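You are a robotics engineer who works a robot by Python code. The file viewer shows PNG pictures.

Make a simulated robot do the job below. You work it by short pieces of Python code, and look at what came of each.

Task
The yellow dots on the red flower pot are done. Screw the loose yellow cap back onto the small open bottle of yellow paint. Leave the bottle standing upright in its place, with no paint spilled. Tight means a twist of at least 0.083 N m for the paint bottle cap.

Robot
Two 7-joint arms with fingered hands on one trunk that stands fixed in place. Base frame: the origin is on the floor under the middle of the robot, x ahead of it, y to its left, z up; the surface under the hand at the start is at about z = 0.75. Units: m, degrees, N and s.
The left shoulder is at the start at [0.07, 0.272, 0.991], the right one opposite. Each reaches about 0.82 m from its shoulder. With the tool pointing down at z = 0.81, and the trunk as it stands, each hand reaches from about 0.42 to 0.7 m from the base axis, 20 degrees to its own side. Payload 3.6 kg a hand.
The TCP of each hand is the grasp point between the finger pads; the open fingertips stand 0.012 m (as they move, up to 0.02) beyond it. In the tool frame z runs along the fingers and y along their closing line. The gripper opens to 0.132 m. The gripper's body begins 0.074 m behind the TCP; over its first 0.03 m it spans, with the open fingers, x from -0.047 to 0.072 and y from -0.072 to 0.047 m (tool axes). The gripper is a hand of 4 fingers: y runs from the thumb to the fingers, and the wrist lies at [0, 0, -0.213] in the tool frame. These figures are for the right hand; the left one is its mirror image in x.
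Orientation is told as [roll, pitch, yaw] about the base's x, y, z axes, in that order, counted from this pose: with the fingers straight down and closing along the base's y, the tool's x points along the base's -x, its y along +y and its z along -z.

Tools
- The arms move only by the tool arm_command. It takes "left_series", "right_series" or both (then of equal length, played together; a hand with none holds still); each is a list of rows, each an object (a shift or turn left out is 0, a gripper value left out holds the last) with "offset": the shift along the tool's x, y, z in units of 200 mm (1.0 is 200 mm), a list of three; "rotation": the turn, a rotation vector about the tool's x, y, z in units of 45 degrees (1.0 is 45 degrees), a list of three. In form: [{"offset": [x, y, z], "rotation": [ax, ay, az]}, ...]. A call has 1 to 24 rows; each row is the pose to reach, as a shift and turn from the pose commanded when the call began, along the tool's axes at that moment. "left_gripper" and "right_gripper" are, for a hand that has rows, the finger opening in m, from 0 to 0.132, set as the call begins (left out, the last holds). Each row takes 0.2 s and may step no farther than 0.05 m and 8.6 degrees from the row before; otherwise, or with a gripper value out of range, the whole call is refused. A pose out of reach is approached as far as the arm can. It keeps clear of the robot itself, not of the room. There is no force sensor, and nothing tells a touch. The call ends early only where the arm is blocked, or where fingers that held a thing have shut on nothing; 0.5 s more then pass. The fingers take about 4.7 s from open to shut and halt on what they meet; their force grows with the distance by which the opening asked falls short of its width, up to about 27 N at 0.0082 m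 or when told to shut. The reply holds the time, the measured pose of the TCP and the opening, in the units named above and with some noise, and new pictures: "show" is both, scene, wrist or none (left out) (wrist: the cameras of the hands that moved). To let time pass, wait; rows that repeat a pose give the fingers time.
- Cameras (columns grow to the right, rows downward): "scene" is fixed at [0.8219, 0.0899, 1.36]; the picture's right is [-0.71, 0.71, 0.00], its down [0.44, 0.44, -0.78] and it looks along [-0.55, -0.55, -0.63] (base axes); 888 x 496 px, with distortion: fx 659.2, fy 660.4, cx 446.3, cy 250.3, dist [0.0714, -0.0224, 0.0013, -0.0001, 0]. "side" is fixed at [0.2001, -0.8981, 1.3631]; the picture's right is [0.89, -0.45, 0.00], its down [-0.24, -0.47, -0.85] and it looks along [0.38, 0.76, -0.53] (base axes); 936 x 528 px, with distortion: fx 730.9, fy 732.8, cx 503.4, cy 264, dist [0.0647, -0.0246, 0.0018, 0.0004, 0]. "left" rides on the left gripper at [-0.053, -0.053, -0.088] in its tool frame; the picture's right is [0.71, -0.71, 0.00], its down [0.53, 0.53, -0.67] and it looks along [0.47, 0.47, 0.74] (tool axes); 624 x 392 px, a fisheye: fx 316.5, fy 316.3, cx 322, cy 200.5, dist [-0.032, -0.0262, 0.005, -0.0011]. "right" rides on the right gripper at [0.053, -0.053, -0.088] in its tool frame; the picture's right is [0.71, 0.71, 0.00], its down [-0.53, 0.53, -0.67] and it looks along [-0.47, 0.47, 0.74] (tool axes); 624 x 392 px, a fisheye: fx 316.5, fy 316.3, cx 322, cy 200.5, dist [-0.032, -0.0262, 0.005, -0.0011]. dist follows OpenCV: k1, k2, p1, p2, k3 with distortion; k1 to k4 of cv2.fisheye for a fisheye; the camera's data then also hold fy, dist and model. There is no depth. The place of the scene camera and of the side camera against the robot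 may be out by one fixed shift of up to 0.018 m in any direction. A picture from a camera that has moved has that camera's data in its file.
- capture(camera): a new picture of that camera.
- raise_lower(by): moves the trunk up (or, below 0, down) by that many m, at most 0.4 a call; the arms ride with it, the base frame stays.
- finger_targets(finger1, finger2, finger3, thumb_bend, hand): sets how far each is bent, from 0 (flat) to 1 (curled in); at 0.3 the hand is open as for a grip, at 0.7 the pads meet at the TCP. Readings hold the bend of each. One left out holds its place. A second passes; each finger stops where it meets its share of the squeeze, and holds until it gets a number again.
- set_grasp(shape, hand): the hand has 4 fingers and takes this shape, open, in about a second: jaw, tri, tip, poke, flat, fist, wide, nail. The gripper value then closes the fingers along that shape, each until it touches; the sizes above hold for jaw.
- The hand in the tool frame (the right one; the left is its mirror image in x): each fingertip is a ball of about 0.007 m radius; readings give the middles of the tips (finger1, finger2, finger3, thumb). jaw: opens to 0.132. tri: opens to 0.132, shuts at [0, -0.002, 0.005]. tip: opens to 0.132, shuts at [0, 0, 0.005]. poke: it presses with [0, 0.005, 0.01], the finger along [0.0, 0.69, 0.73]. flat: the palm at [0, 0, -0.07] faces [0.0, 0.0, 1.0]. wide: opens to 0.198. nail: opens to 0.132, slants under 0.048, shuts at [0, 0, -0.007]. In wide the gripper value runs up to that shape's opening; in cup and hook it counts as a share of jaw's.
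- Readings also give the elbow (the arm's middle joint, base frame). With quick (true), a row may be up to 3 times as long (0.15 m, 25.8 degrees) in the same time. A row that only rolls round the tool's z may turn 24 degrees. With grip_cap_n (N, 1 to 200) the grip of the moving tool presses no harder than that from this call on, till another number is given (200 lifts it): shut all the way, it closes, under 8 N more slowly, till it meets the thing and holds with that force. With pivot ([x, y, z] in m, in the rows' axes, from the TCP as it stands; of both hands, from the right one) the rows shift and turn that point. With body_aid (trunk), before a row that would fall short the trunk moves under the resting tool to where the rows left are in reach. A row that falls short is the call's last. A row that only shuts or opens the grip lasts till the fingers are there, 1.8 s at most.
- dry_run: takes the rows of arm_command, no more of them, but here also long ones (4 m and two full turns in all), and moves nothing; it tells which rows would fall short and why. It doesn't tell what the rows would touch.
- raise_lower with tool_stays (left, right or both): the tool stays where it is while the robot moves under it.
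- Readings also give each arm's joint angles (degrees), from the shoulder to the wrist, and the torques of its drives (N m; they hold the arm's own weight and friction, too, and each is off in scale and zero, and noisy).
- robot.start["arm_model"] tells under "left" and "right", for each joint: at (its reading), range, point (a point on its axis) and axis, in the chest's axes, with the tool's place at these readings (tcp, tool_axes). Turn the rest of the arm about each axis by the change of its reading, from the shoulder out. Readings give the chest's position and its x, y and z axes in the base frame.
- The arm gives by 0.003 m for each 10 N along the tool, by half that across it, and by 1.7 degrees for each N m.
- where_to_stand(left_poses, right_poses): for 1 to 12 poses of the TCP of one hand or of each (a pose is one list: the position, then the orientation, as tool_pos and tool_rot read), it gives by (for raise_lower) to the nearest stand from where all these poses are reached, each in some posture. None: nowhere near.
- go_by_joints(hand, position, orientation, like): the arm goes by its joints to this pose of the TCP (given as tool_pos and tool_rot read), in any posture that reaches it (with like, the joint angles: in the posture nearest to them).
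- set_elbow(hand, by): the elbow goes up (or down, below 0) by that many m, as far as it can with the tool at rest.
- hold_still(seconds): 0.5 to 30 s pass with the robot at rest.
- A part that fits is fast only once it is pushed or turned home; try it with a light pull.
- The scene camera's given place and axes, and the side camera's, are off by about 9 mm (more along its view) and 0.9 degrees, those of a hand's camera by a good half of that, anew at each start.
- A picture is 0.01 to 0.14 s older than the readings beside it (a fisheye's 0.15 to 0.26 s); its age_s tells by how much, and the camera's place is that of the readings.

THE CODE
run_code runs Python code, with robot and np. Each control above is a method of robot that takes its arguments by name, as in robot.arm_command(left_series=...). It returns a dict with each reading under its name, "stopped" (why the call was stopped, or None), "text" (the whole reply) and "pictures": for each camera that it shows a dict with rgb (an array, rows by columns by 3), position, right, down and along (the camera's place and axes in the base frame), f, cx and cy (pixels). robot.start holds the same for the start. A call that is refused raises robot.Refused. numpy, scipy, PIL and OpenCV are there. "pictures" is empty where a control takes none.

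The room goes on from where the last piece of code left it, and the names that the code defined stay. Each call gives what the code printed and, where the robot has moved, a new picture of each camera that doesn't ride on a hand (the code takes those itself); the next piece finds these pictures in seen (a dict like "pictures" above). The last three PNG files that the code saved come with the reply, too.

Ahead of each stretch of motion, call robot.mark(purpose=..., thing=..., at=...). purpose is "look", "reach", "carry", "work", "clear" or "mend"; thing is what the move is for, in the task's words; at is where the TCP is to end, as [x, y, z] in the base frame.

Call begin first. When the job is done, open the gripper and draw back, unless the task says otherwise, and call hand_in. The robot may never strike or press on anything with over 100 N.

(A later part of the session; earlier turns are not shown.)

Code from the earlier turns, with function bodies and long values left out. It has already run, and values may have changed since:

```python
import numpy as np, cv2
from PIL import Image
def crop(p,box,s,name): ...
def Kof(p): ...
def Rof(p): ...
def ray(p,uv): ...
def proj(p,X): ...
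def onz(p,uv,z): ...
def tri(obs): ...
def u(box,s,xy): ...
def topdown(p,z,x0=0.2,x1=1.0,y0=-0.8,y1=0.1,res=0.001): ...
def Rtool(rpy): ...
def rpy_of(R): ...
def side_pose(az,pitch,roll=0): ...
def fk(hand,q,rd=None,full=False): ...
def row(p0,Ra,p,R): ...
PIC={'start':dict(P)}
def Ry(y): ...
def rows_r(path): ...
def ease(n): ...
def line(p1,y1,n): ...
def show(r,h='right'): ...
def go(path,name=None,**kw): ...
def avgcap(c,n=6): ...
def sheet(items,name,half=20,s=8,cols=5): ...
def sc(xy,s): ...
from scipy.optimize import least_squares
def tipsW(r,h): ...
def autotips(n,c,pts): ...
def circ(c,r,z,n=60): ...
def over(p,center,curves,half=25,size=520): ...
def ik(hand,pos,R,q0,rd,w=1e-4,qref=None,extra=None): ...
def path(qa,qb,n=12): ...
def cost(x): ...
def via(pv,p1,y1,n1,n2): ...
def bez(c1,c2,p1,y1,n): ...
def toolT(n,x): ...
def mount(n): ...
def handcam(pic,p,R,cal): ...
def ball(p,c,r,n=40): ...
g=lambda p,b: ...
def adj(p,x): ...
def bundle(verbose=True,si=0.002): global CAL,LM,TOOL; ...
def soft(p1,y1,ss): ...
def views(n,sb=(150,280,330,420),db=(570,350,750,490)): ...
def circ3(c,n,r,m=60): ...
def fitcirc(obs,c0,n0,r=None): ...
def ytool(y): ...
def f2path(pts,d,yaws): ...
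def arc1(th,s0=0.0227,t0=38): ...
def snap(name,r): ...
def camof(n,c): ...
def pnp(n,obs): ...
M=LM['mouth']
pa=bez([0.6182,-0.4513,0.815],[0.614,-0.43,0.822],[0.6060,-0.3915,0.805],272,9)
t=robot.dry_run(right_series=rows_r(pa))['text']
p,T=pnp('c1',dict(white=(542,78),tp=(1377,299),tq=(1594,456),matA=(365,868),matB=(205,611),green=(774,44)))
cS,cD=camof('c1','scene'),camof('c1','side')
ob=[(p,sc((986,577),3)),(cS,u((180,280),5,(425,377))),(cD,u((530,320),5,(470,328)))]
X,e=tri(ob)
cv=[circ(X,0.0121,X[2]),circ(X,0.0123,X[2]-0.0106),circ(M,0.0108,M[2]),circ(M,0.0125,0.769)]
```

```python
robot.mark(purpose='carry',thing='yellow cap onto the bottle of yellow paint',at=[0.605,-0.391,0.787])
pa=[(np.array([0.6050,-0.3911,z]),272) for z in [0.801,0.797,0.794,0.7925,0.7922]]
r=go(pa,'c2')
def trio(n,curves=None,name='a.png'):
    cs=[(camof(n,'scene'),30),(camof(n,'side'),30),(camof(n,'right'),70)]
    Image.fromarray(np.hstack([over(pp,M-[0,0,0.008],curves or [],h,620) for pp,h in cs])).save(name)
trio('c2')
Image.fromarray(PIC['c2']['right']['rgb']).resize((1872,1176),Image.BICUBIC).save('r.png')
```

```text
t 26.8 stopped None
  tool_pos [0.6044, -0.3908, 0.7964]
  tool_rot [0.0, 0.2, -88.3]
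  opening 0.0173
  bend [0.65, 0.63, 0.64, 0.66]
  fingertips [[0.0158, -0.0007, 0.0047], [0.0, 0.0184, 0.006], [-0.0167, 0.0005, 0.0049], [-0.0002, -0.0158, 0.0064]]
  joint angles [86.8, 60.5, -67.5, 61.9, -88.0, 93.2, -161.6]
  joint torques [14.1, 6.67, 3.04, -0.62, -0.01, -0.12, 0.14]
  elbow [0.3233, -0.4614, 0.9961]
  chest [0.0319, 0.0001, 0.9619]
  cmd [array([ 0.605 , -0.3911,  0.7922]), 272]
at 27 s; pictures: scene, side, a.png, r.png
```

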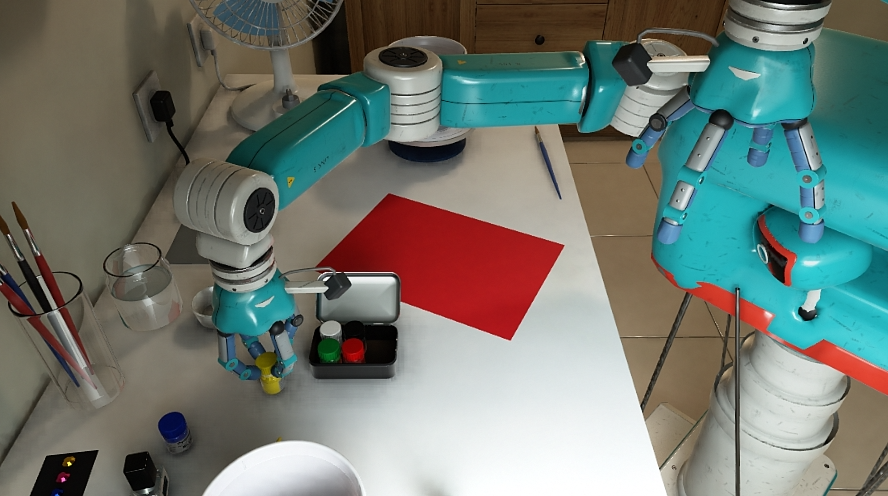

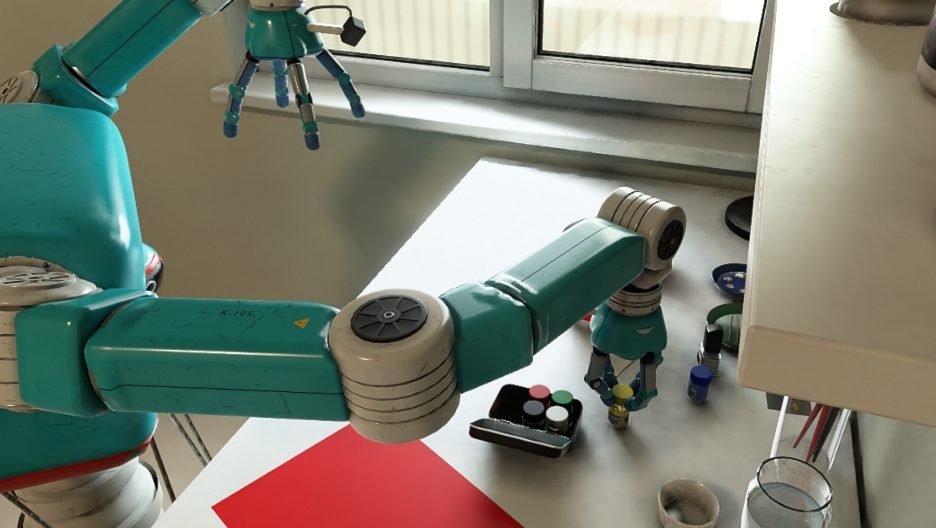

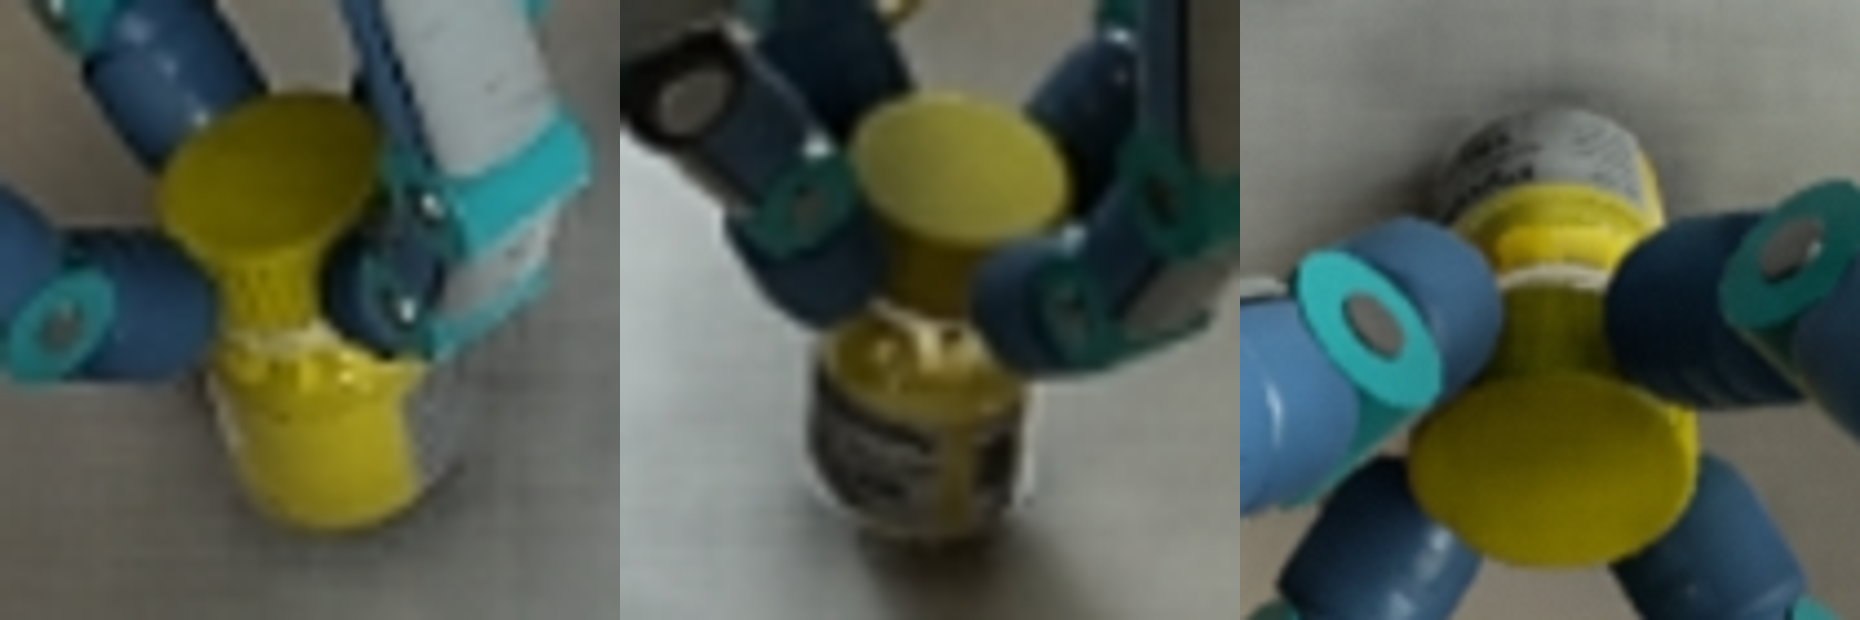

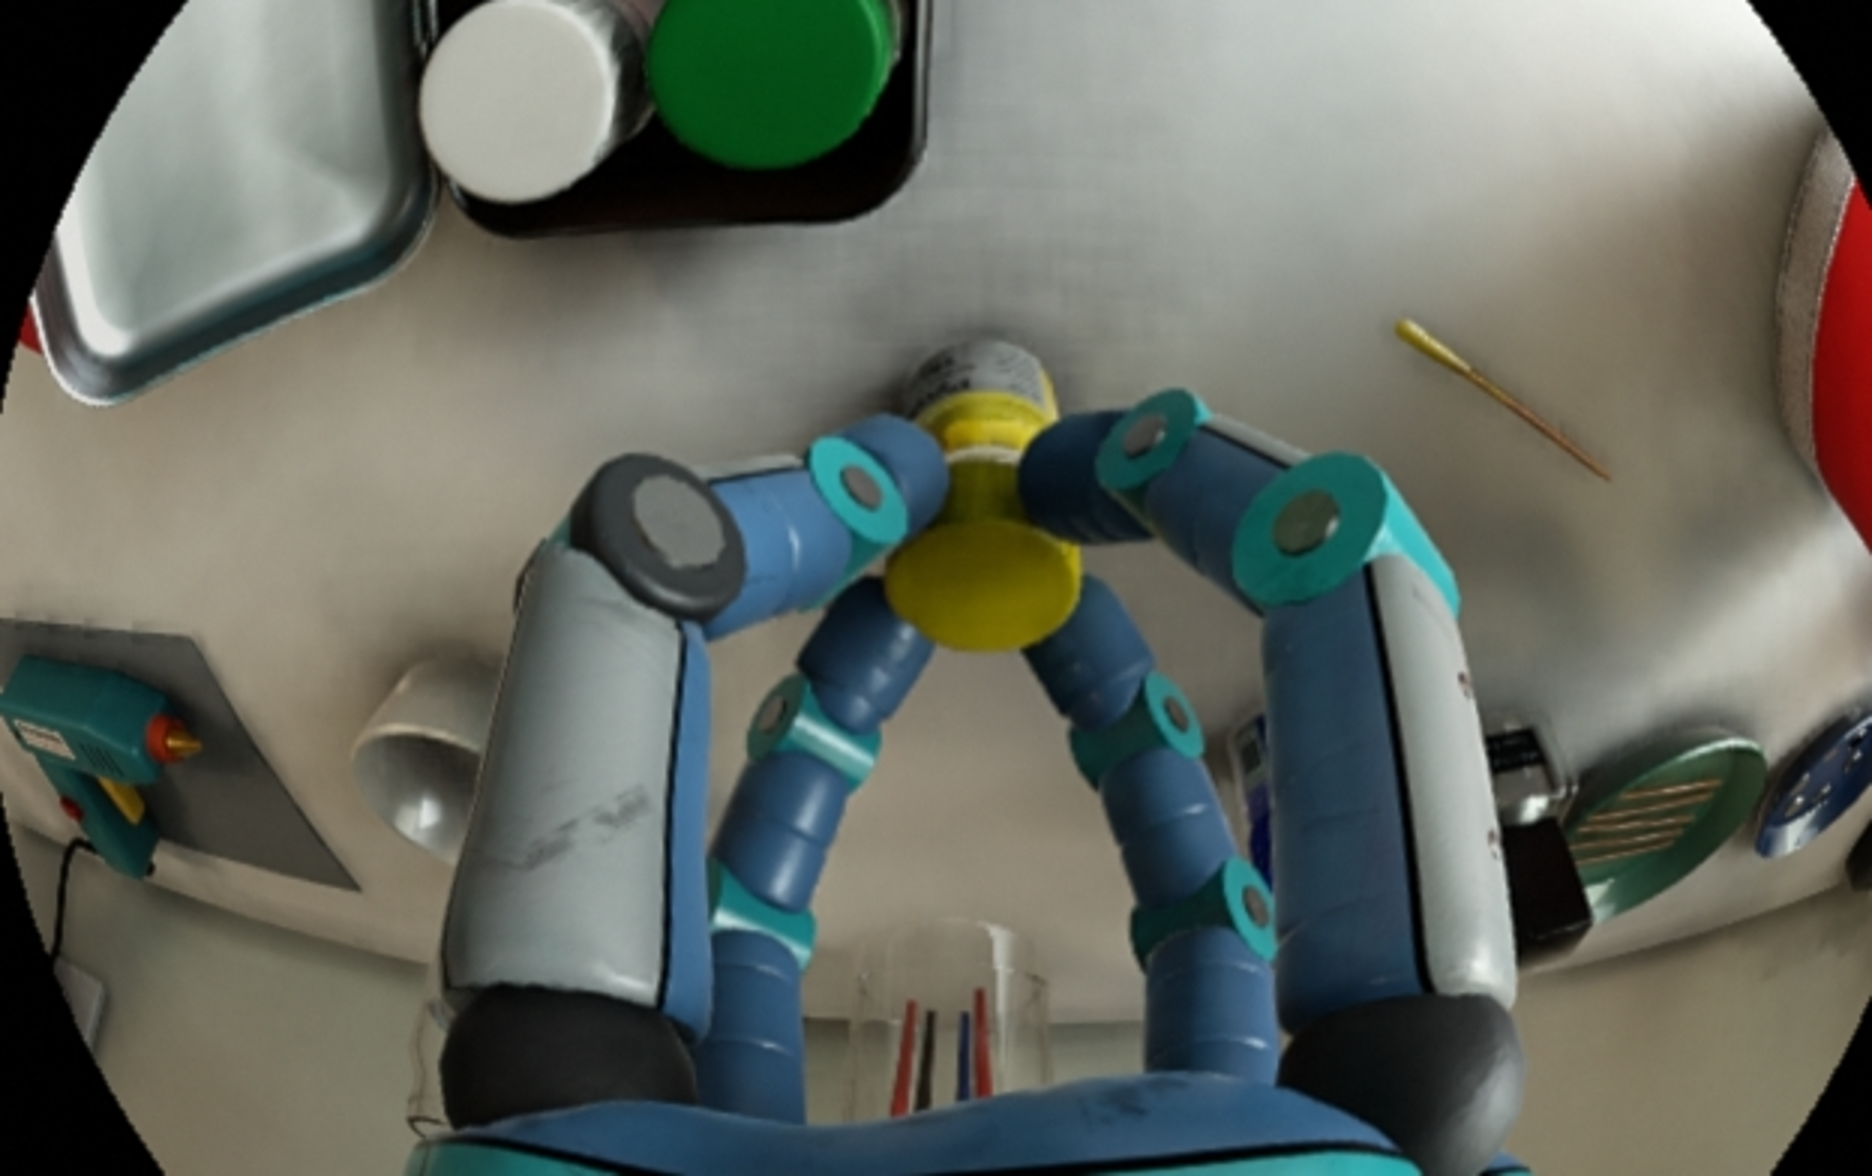

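```python
PIC['c2']={c:avgcap(c,6) for c in ['scene','side','right']}
p,T=pnp('c2',dict(white=(517,100),tp=(1397,323),tq=(1612,480),matA=(360,891),matB=(192,635),green=(765,63)))
cS,cD=camof('c2','scene'),camof('c2','side')
def zoom(p,box,s,gain=1.4):
    im=Image.fromarray(np.clip(p['rgb']*gain,0,255).astype(np.uint8)).crop(box);return np.array(im.resize((im.width*s,im.height*s),Image.BICUBIC))
Image.fromarray(zoom(p,(280,105,380,225),10)).save('r.png')
Image.fromarray(np.hstack([zoom(cS,(245,345,295,400),18),zoom(cD,(597,378,647,433),18)])).save('a.png')
```

```text
cam pos sd [0. 0. 0.]
pnp c2 true-read [-0.0011  0.0003  0.    ] [-0.29 -0.01 -0.2 ] true [ 0.6033 -0.3905  0.7964] res [-0.1 -0.1 -0.   0.8 -0.6  0.1  0.7 -0.4 -0.   1.9  0.1 -1.6]
at 27 s; pictures: r.png, a.png
```

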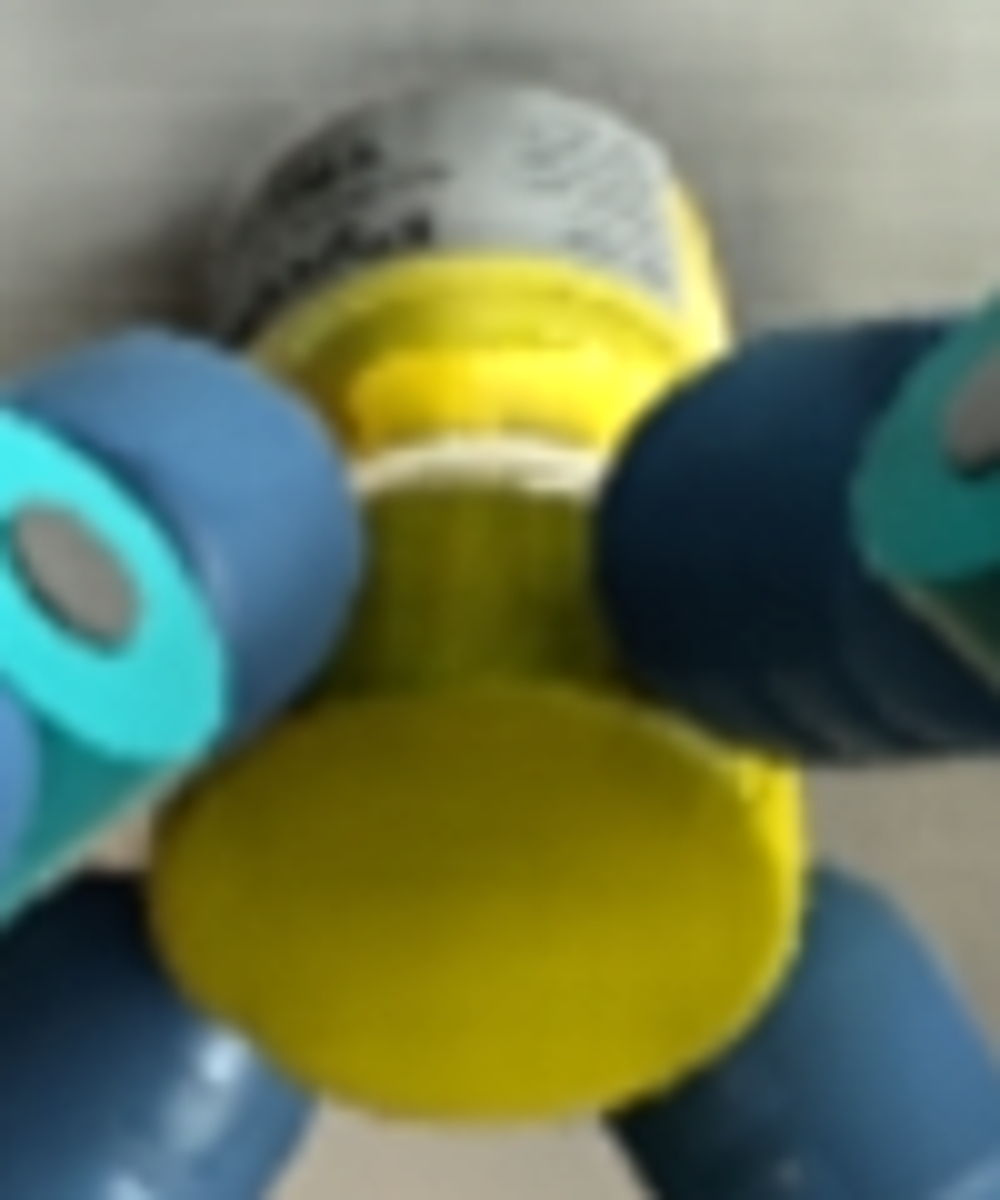

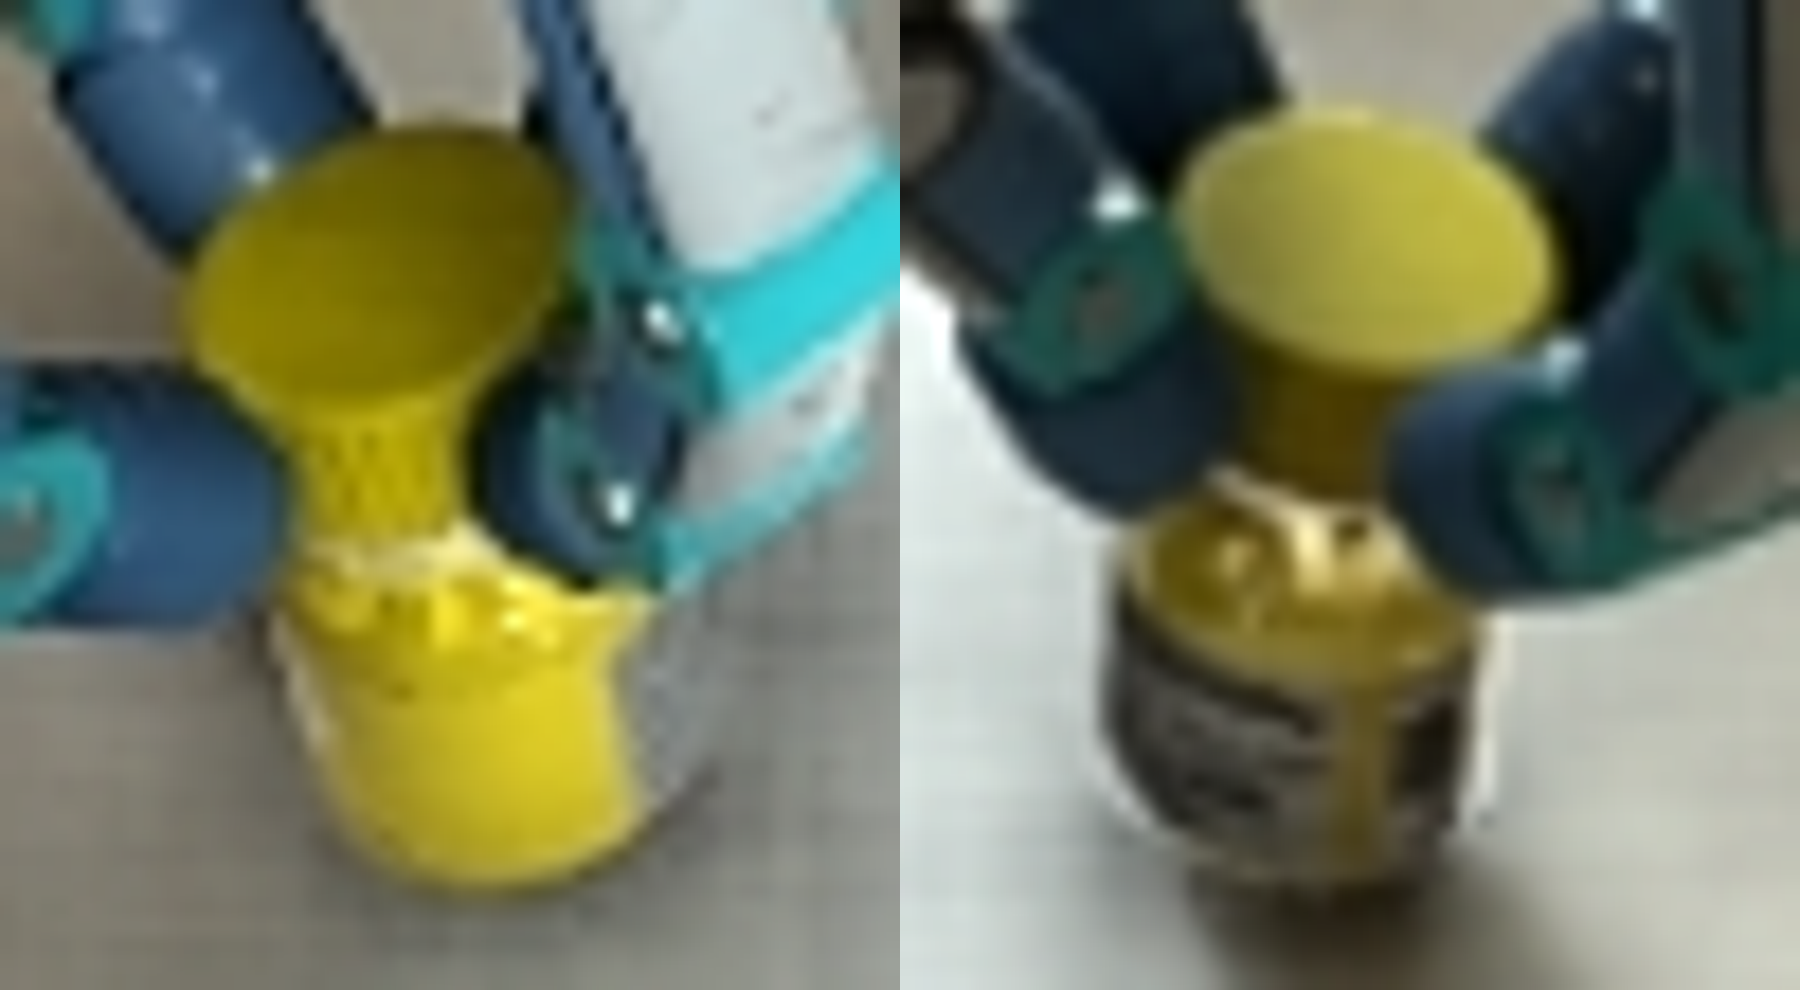

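```python
def cres(p,c,n,r,uvs):
    q=proj(p,circ3(c,n,r,361));o=[]
    for uv in uvs:
        i=np.argmin(np.linalg.norm(q[:-1]-uv,axis=1));t=q[i+1]-q[i];t/=np.linalg.norm(t);d=np.array(uv)-q[i];o.append(t[0]*d[1]-t[1]*d[0])
    return o
def fitcap(top,bot,c0):
    def f(x):
        n=np.array([x[3],x[4],1]);n/=np.linalg.norm(n);o=[]
        for p,uvs in top:o+=cres(p,x[:3],n,x[5],uvs)
        for p,uvs in bot:o+=cres(p,x[:3]-x[6]*n,n,0.0123,uvs)
        return np.array(o+[(x[6]-0.0106)*1000])
    s=least_squares(f,np.r_[c0,0,0,0.012,0.0106],x_scale=[.001]*3+[.1]*2+[.001]*2);x=s.x;n=np.array([x[3],x[4],1]);n/=np.linalg.norm(n)
    print('top',x[:3],'n',n,'tilt',np.degrees(np.arccos(n[2])).round(1),'r,h',x[5:],'bottom-M',x[:3]-x[6]*n-M,'res',np.abs(s.fun).max().round(2));return x[:3],n
top=[(p,[u((280,105),10,v) for v in [(150,880),(215,775),(340,710),(490,690),(650,720),(760,800),(798,920),(740,1035),(620,1103),(470,1122),(320,1092),(200,1000)]]),
     (cS,[u((245,345),18,v) for v in [(190,310),(250,205),(430,125),(560,170),(550,280),(460,372),(320,405),(220,375)]]),
     (cD,[u((597,378),18,(v[0]-900,v[1])) for v in [(1178,210),(1240,128),(1340,110),(1480,155),(1557,275),(1500,352),(1380,372),(1250,325)]])]
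bot=[(p,[u((280,105),10,v) for v in [(380,495),(480,480),(580,495)]]),(cS,[u((245,345),18,v) for v in [(330,542),(430,535)]]),(cD,[u((597,378),18,(v[0]-900,v[1])) for v in [(1270,478),(1370,503)]])]
c,n=fitcap(top,bot,M+[0,0,0.011])
cv=[circ3(c,n,0.012),circ3(c-0.0106*n,n,0.0123),circ(M,0.0108,M[2]),circ(M,0.0125,0.769)]
Image.fromarray(np.hstack([over(pp,M-[0,0,0.005],cv,h,620) for pp,h in [(cS,30),(cD,30),(p,70)]])).save('a.png')
```

```text
top [ 0.6061 -0.3922  0.7961] n [ 0.0528 -0.0919  0.9944] tilt 6.1 r,h [0.0121 0.0111] bottom-M [-0.0003 -0.0002  0.0029] res 1.01
at 27 s; pictures: a.png
```

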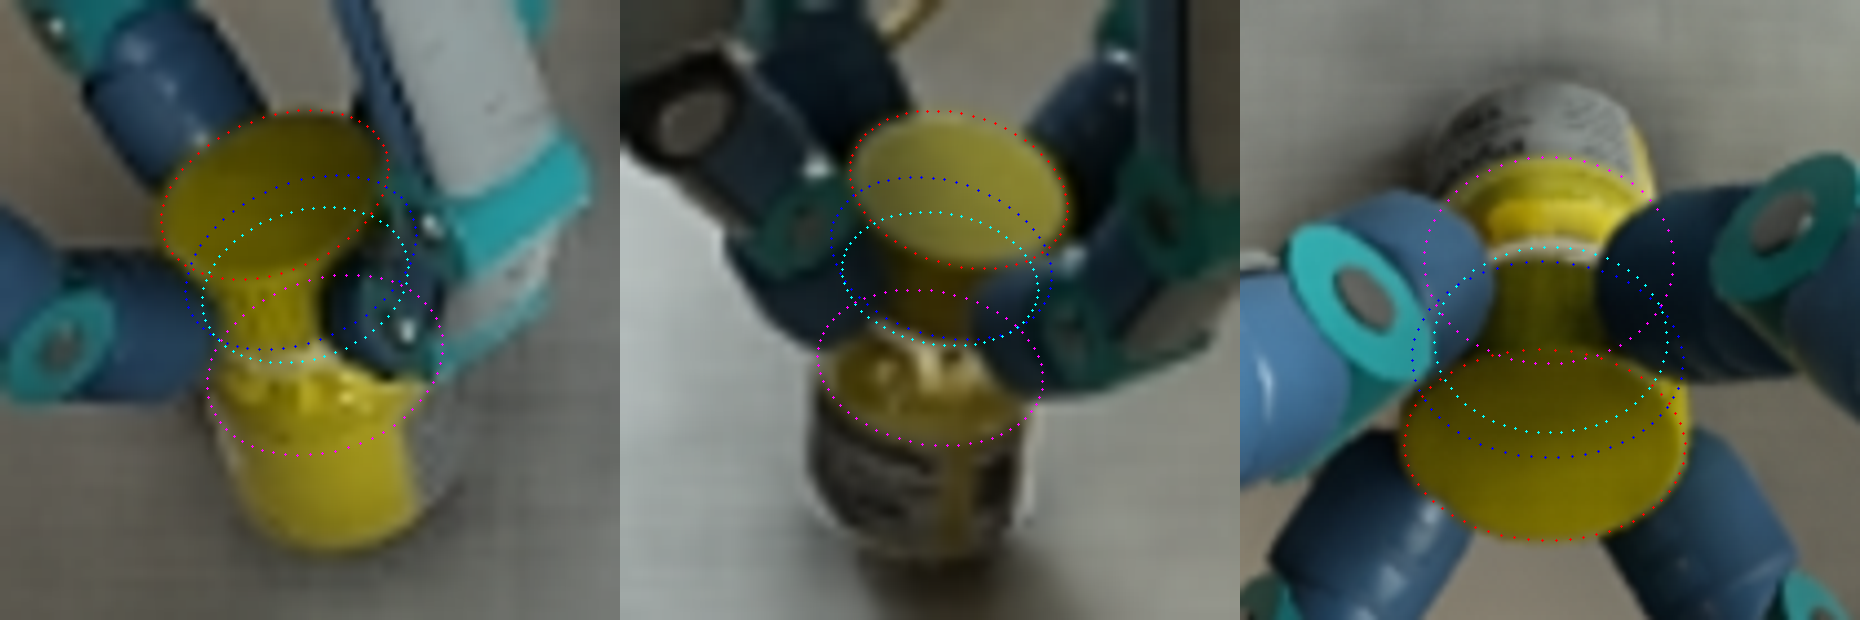

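```python
pa=[(np.array(v),272) for v in [[0.6049,-0.3909,0.7950],[0.6045,-0.3902,0.7953],[0.6042,-0.3897,0.7950],[0.6042,-0.3897,0.7935],[0.6042,-0.3897,0.7920],[0.6042,-0.3897,0.7916]]]
r=go(pa,'c3')
def close(n,gain=1.4):
    PIC[n]={c:avgcap(c,4) for c in ['scene','side','right']}
    Image.fromarray(zoom(PIC[n]['right'],(280,105,380,225),10,gain)).save('b.png')
    Image.fromarray(np.hstack([zoom(PIC[n]['scene'],(245,345,295,400),18),zoom(PIC[n]['side'],(597,378,647,433),18)])).save('a.png')
    Image.fromarray(PIC[n]['right']['rgb']).resize((1872,1176),Image.BICUBIC).save('r.png')
close('c3')
```

```text
t 28.5 stopped None
  tool_pos [0.6034, -0.3889, 0.796]
  tool_rot [0.0, 0.2, -88.2]
  opening 0.0173
  bend [0.64, 0.63, 0.64, 0.66]
  fingertips [[0.0158, -0.0007, 0.0047], [0.0, 0.0184, 0.006], [-0.0167, 0.0005, 0.0049], [-0.0002, -0.0158, 0.0064]]
  joint angles [86.6, 60.7, -67.4, 62.8, -87.9, 93.1, -161.0]
  joint torques [13.69, 7.75, 3.0, -0.41, -0.07, -0.11, 0.16]
  elbow [0.3233, -0.4614, 0.9961]
  chest [0.0319, 0.0001, 0.9619]
  cmd [array([ 0.6042, -0.3897,  0.7916]), 272]
cam pos sd [0. 0. 0.]
at 29 s; pictures: scene, side, b.png, a.png, r.png
```

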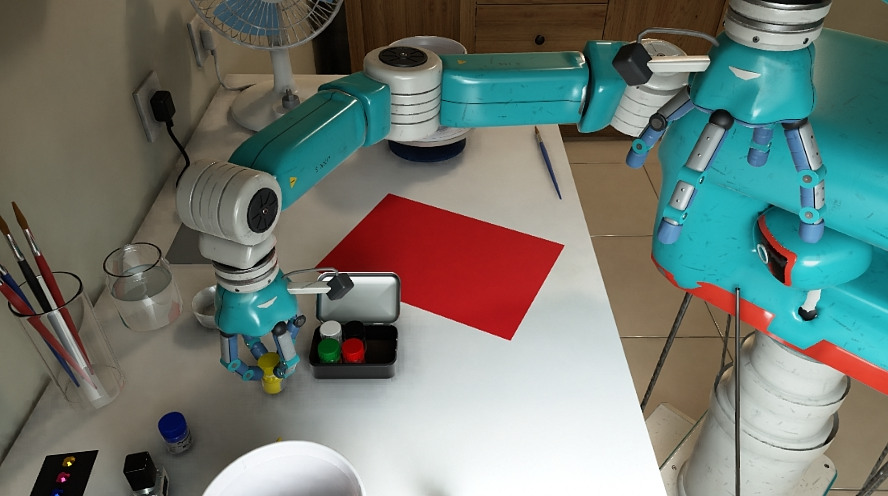

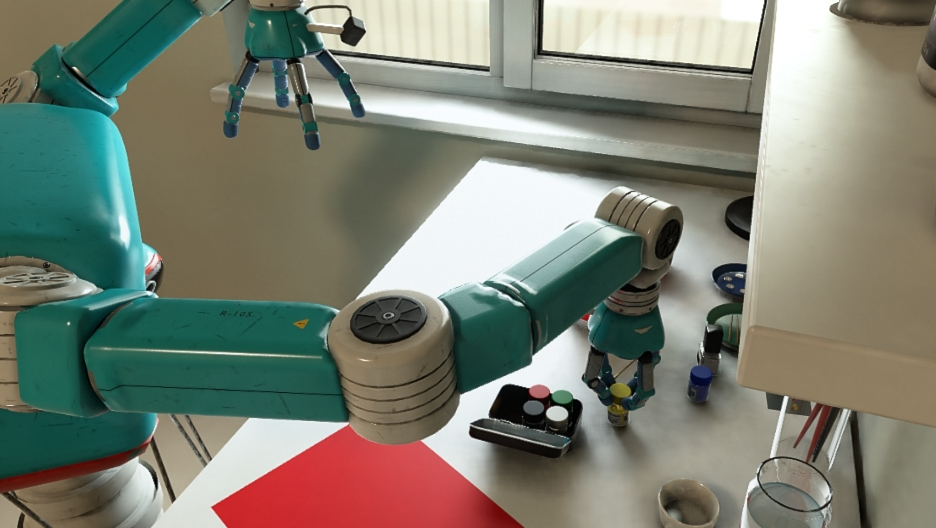

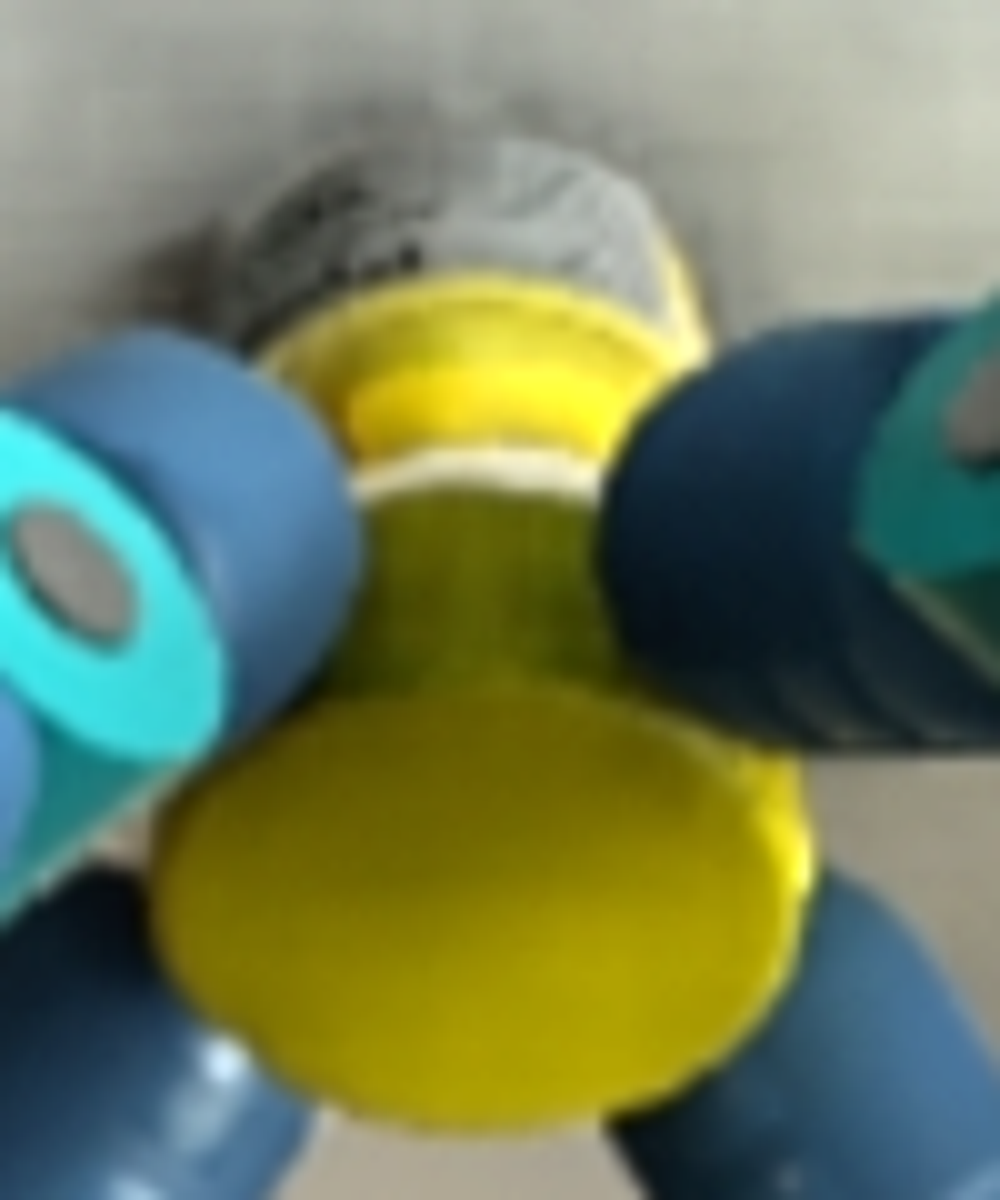

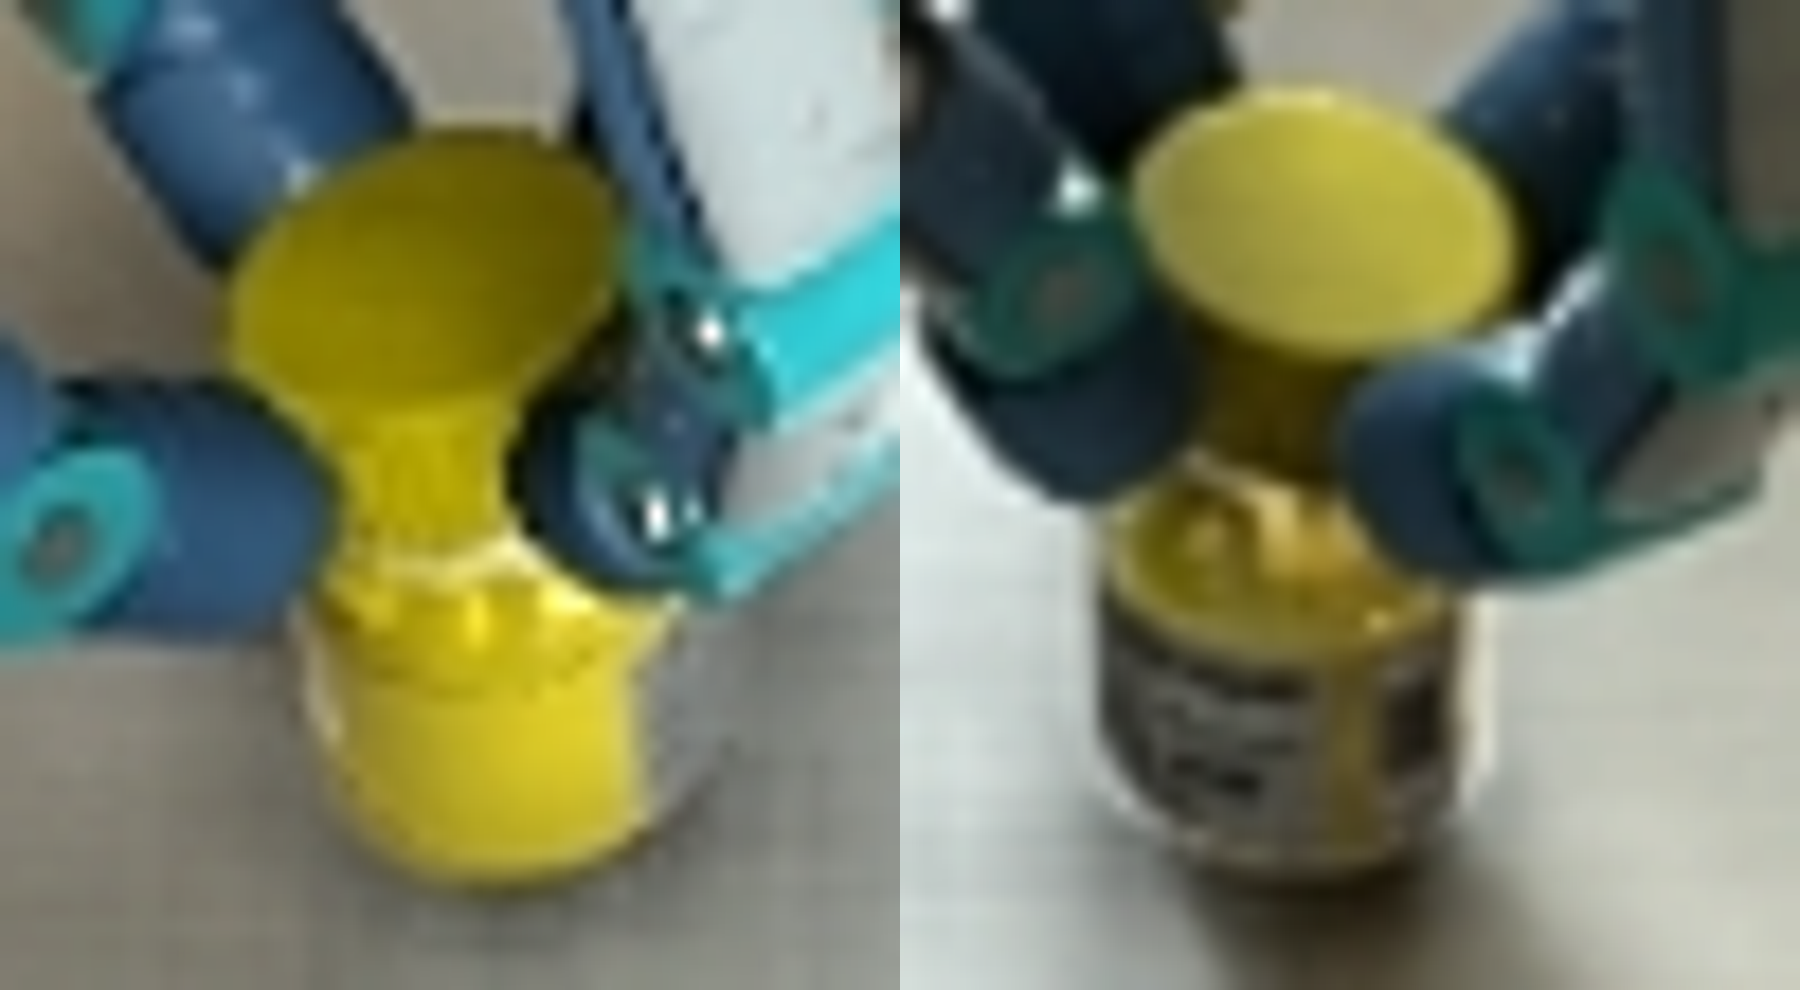

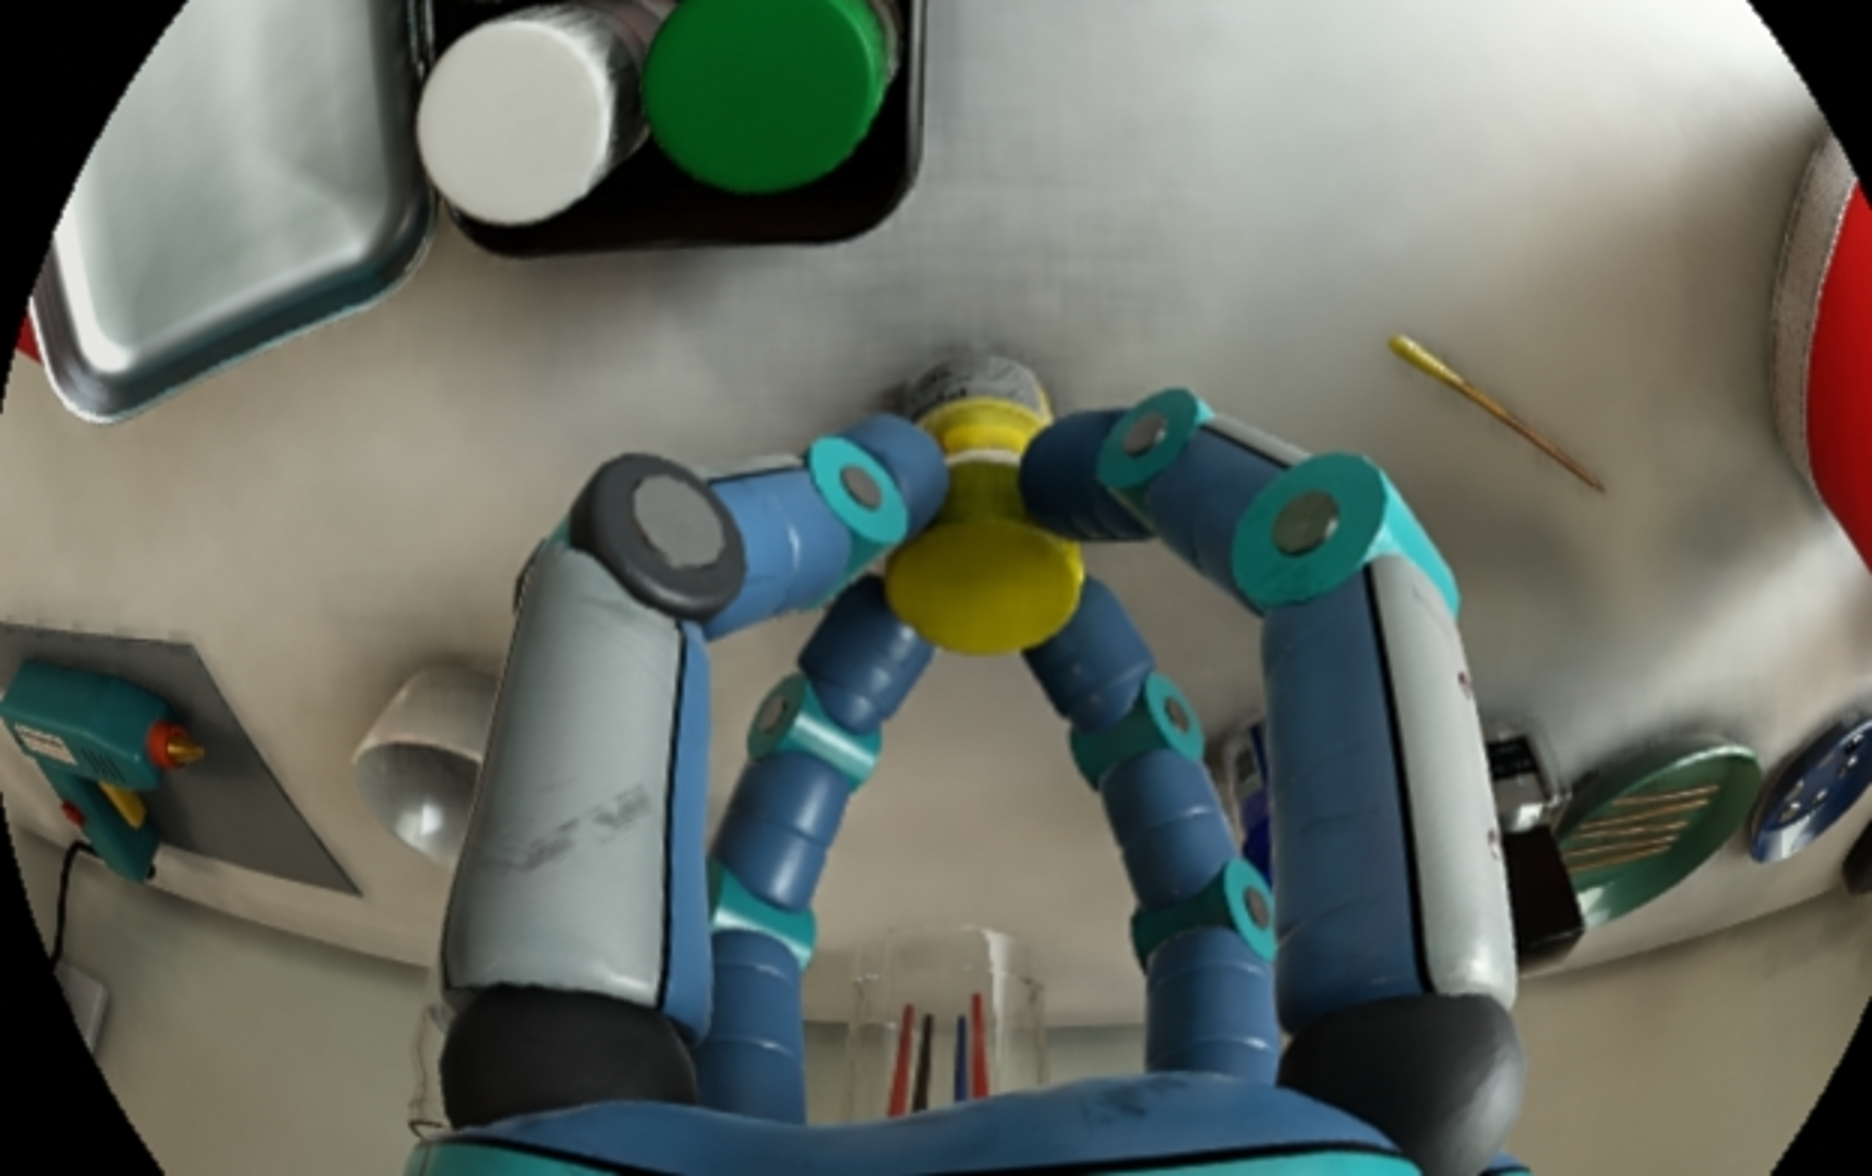

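```python
robot.mark(purpose='mend',thing='yellow cap on the bottle of yellow paint',at=[0.605,-0.391,0.7995])
pa=[(np.array(v),272) for v in [[0.6046,-0.3904,0.7935],[0.6051,-0.3912,0.7955],[0.6052,-0.3914,0.798],[0.6052,-0.3914,0.7995],[0.6052,-0.3914,0.7997]]]
r=go(pa,'c4',right_gripper=0.0,grip_cap_n=2);close('c4')
```

```text
t 30.1 stopped None
  tool_pos [0.6068, -0.3926, 0.7983]
  tool_rot [-0.2, -0.1, -88.2]
  opening 0.0176
  bend [0.63, 0.63, 0.64, 0.66]
  fingertips [[0.0186, -0.0002, 0.0066], [0.0, 0.0184, 0.006], [-0.0167, 0.0005, 0.0049], [-0.0015, -0.0163, 0.0064]]
  joint angles [87.2, 60.4, -67.5, 61.7, -88.0, 93.7, -161.6]
  joint torques [17.85, 8.43, 4.29, -0.55, 0.04, -0.14, 0.16]
  elbow [0.3262, -0.4636, 0.9967]
  chest [0.0324, -0.0001, 0.9618]
  cmd [array([ 0.6052, -0.3914,  0.7997]), 272]
cam pos sd [0. 0. 0.]
at 30 s; pictures: scene, side, b.png, a.png, r.png
```

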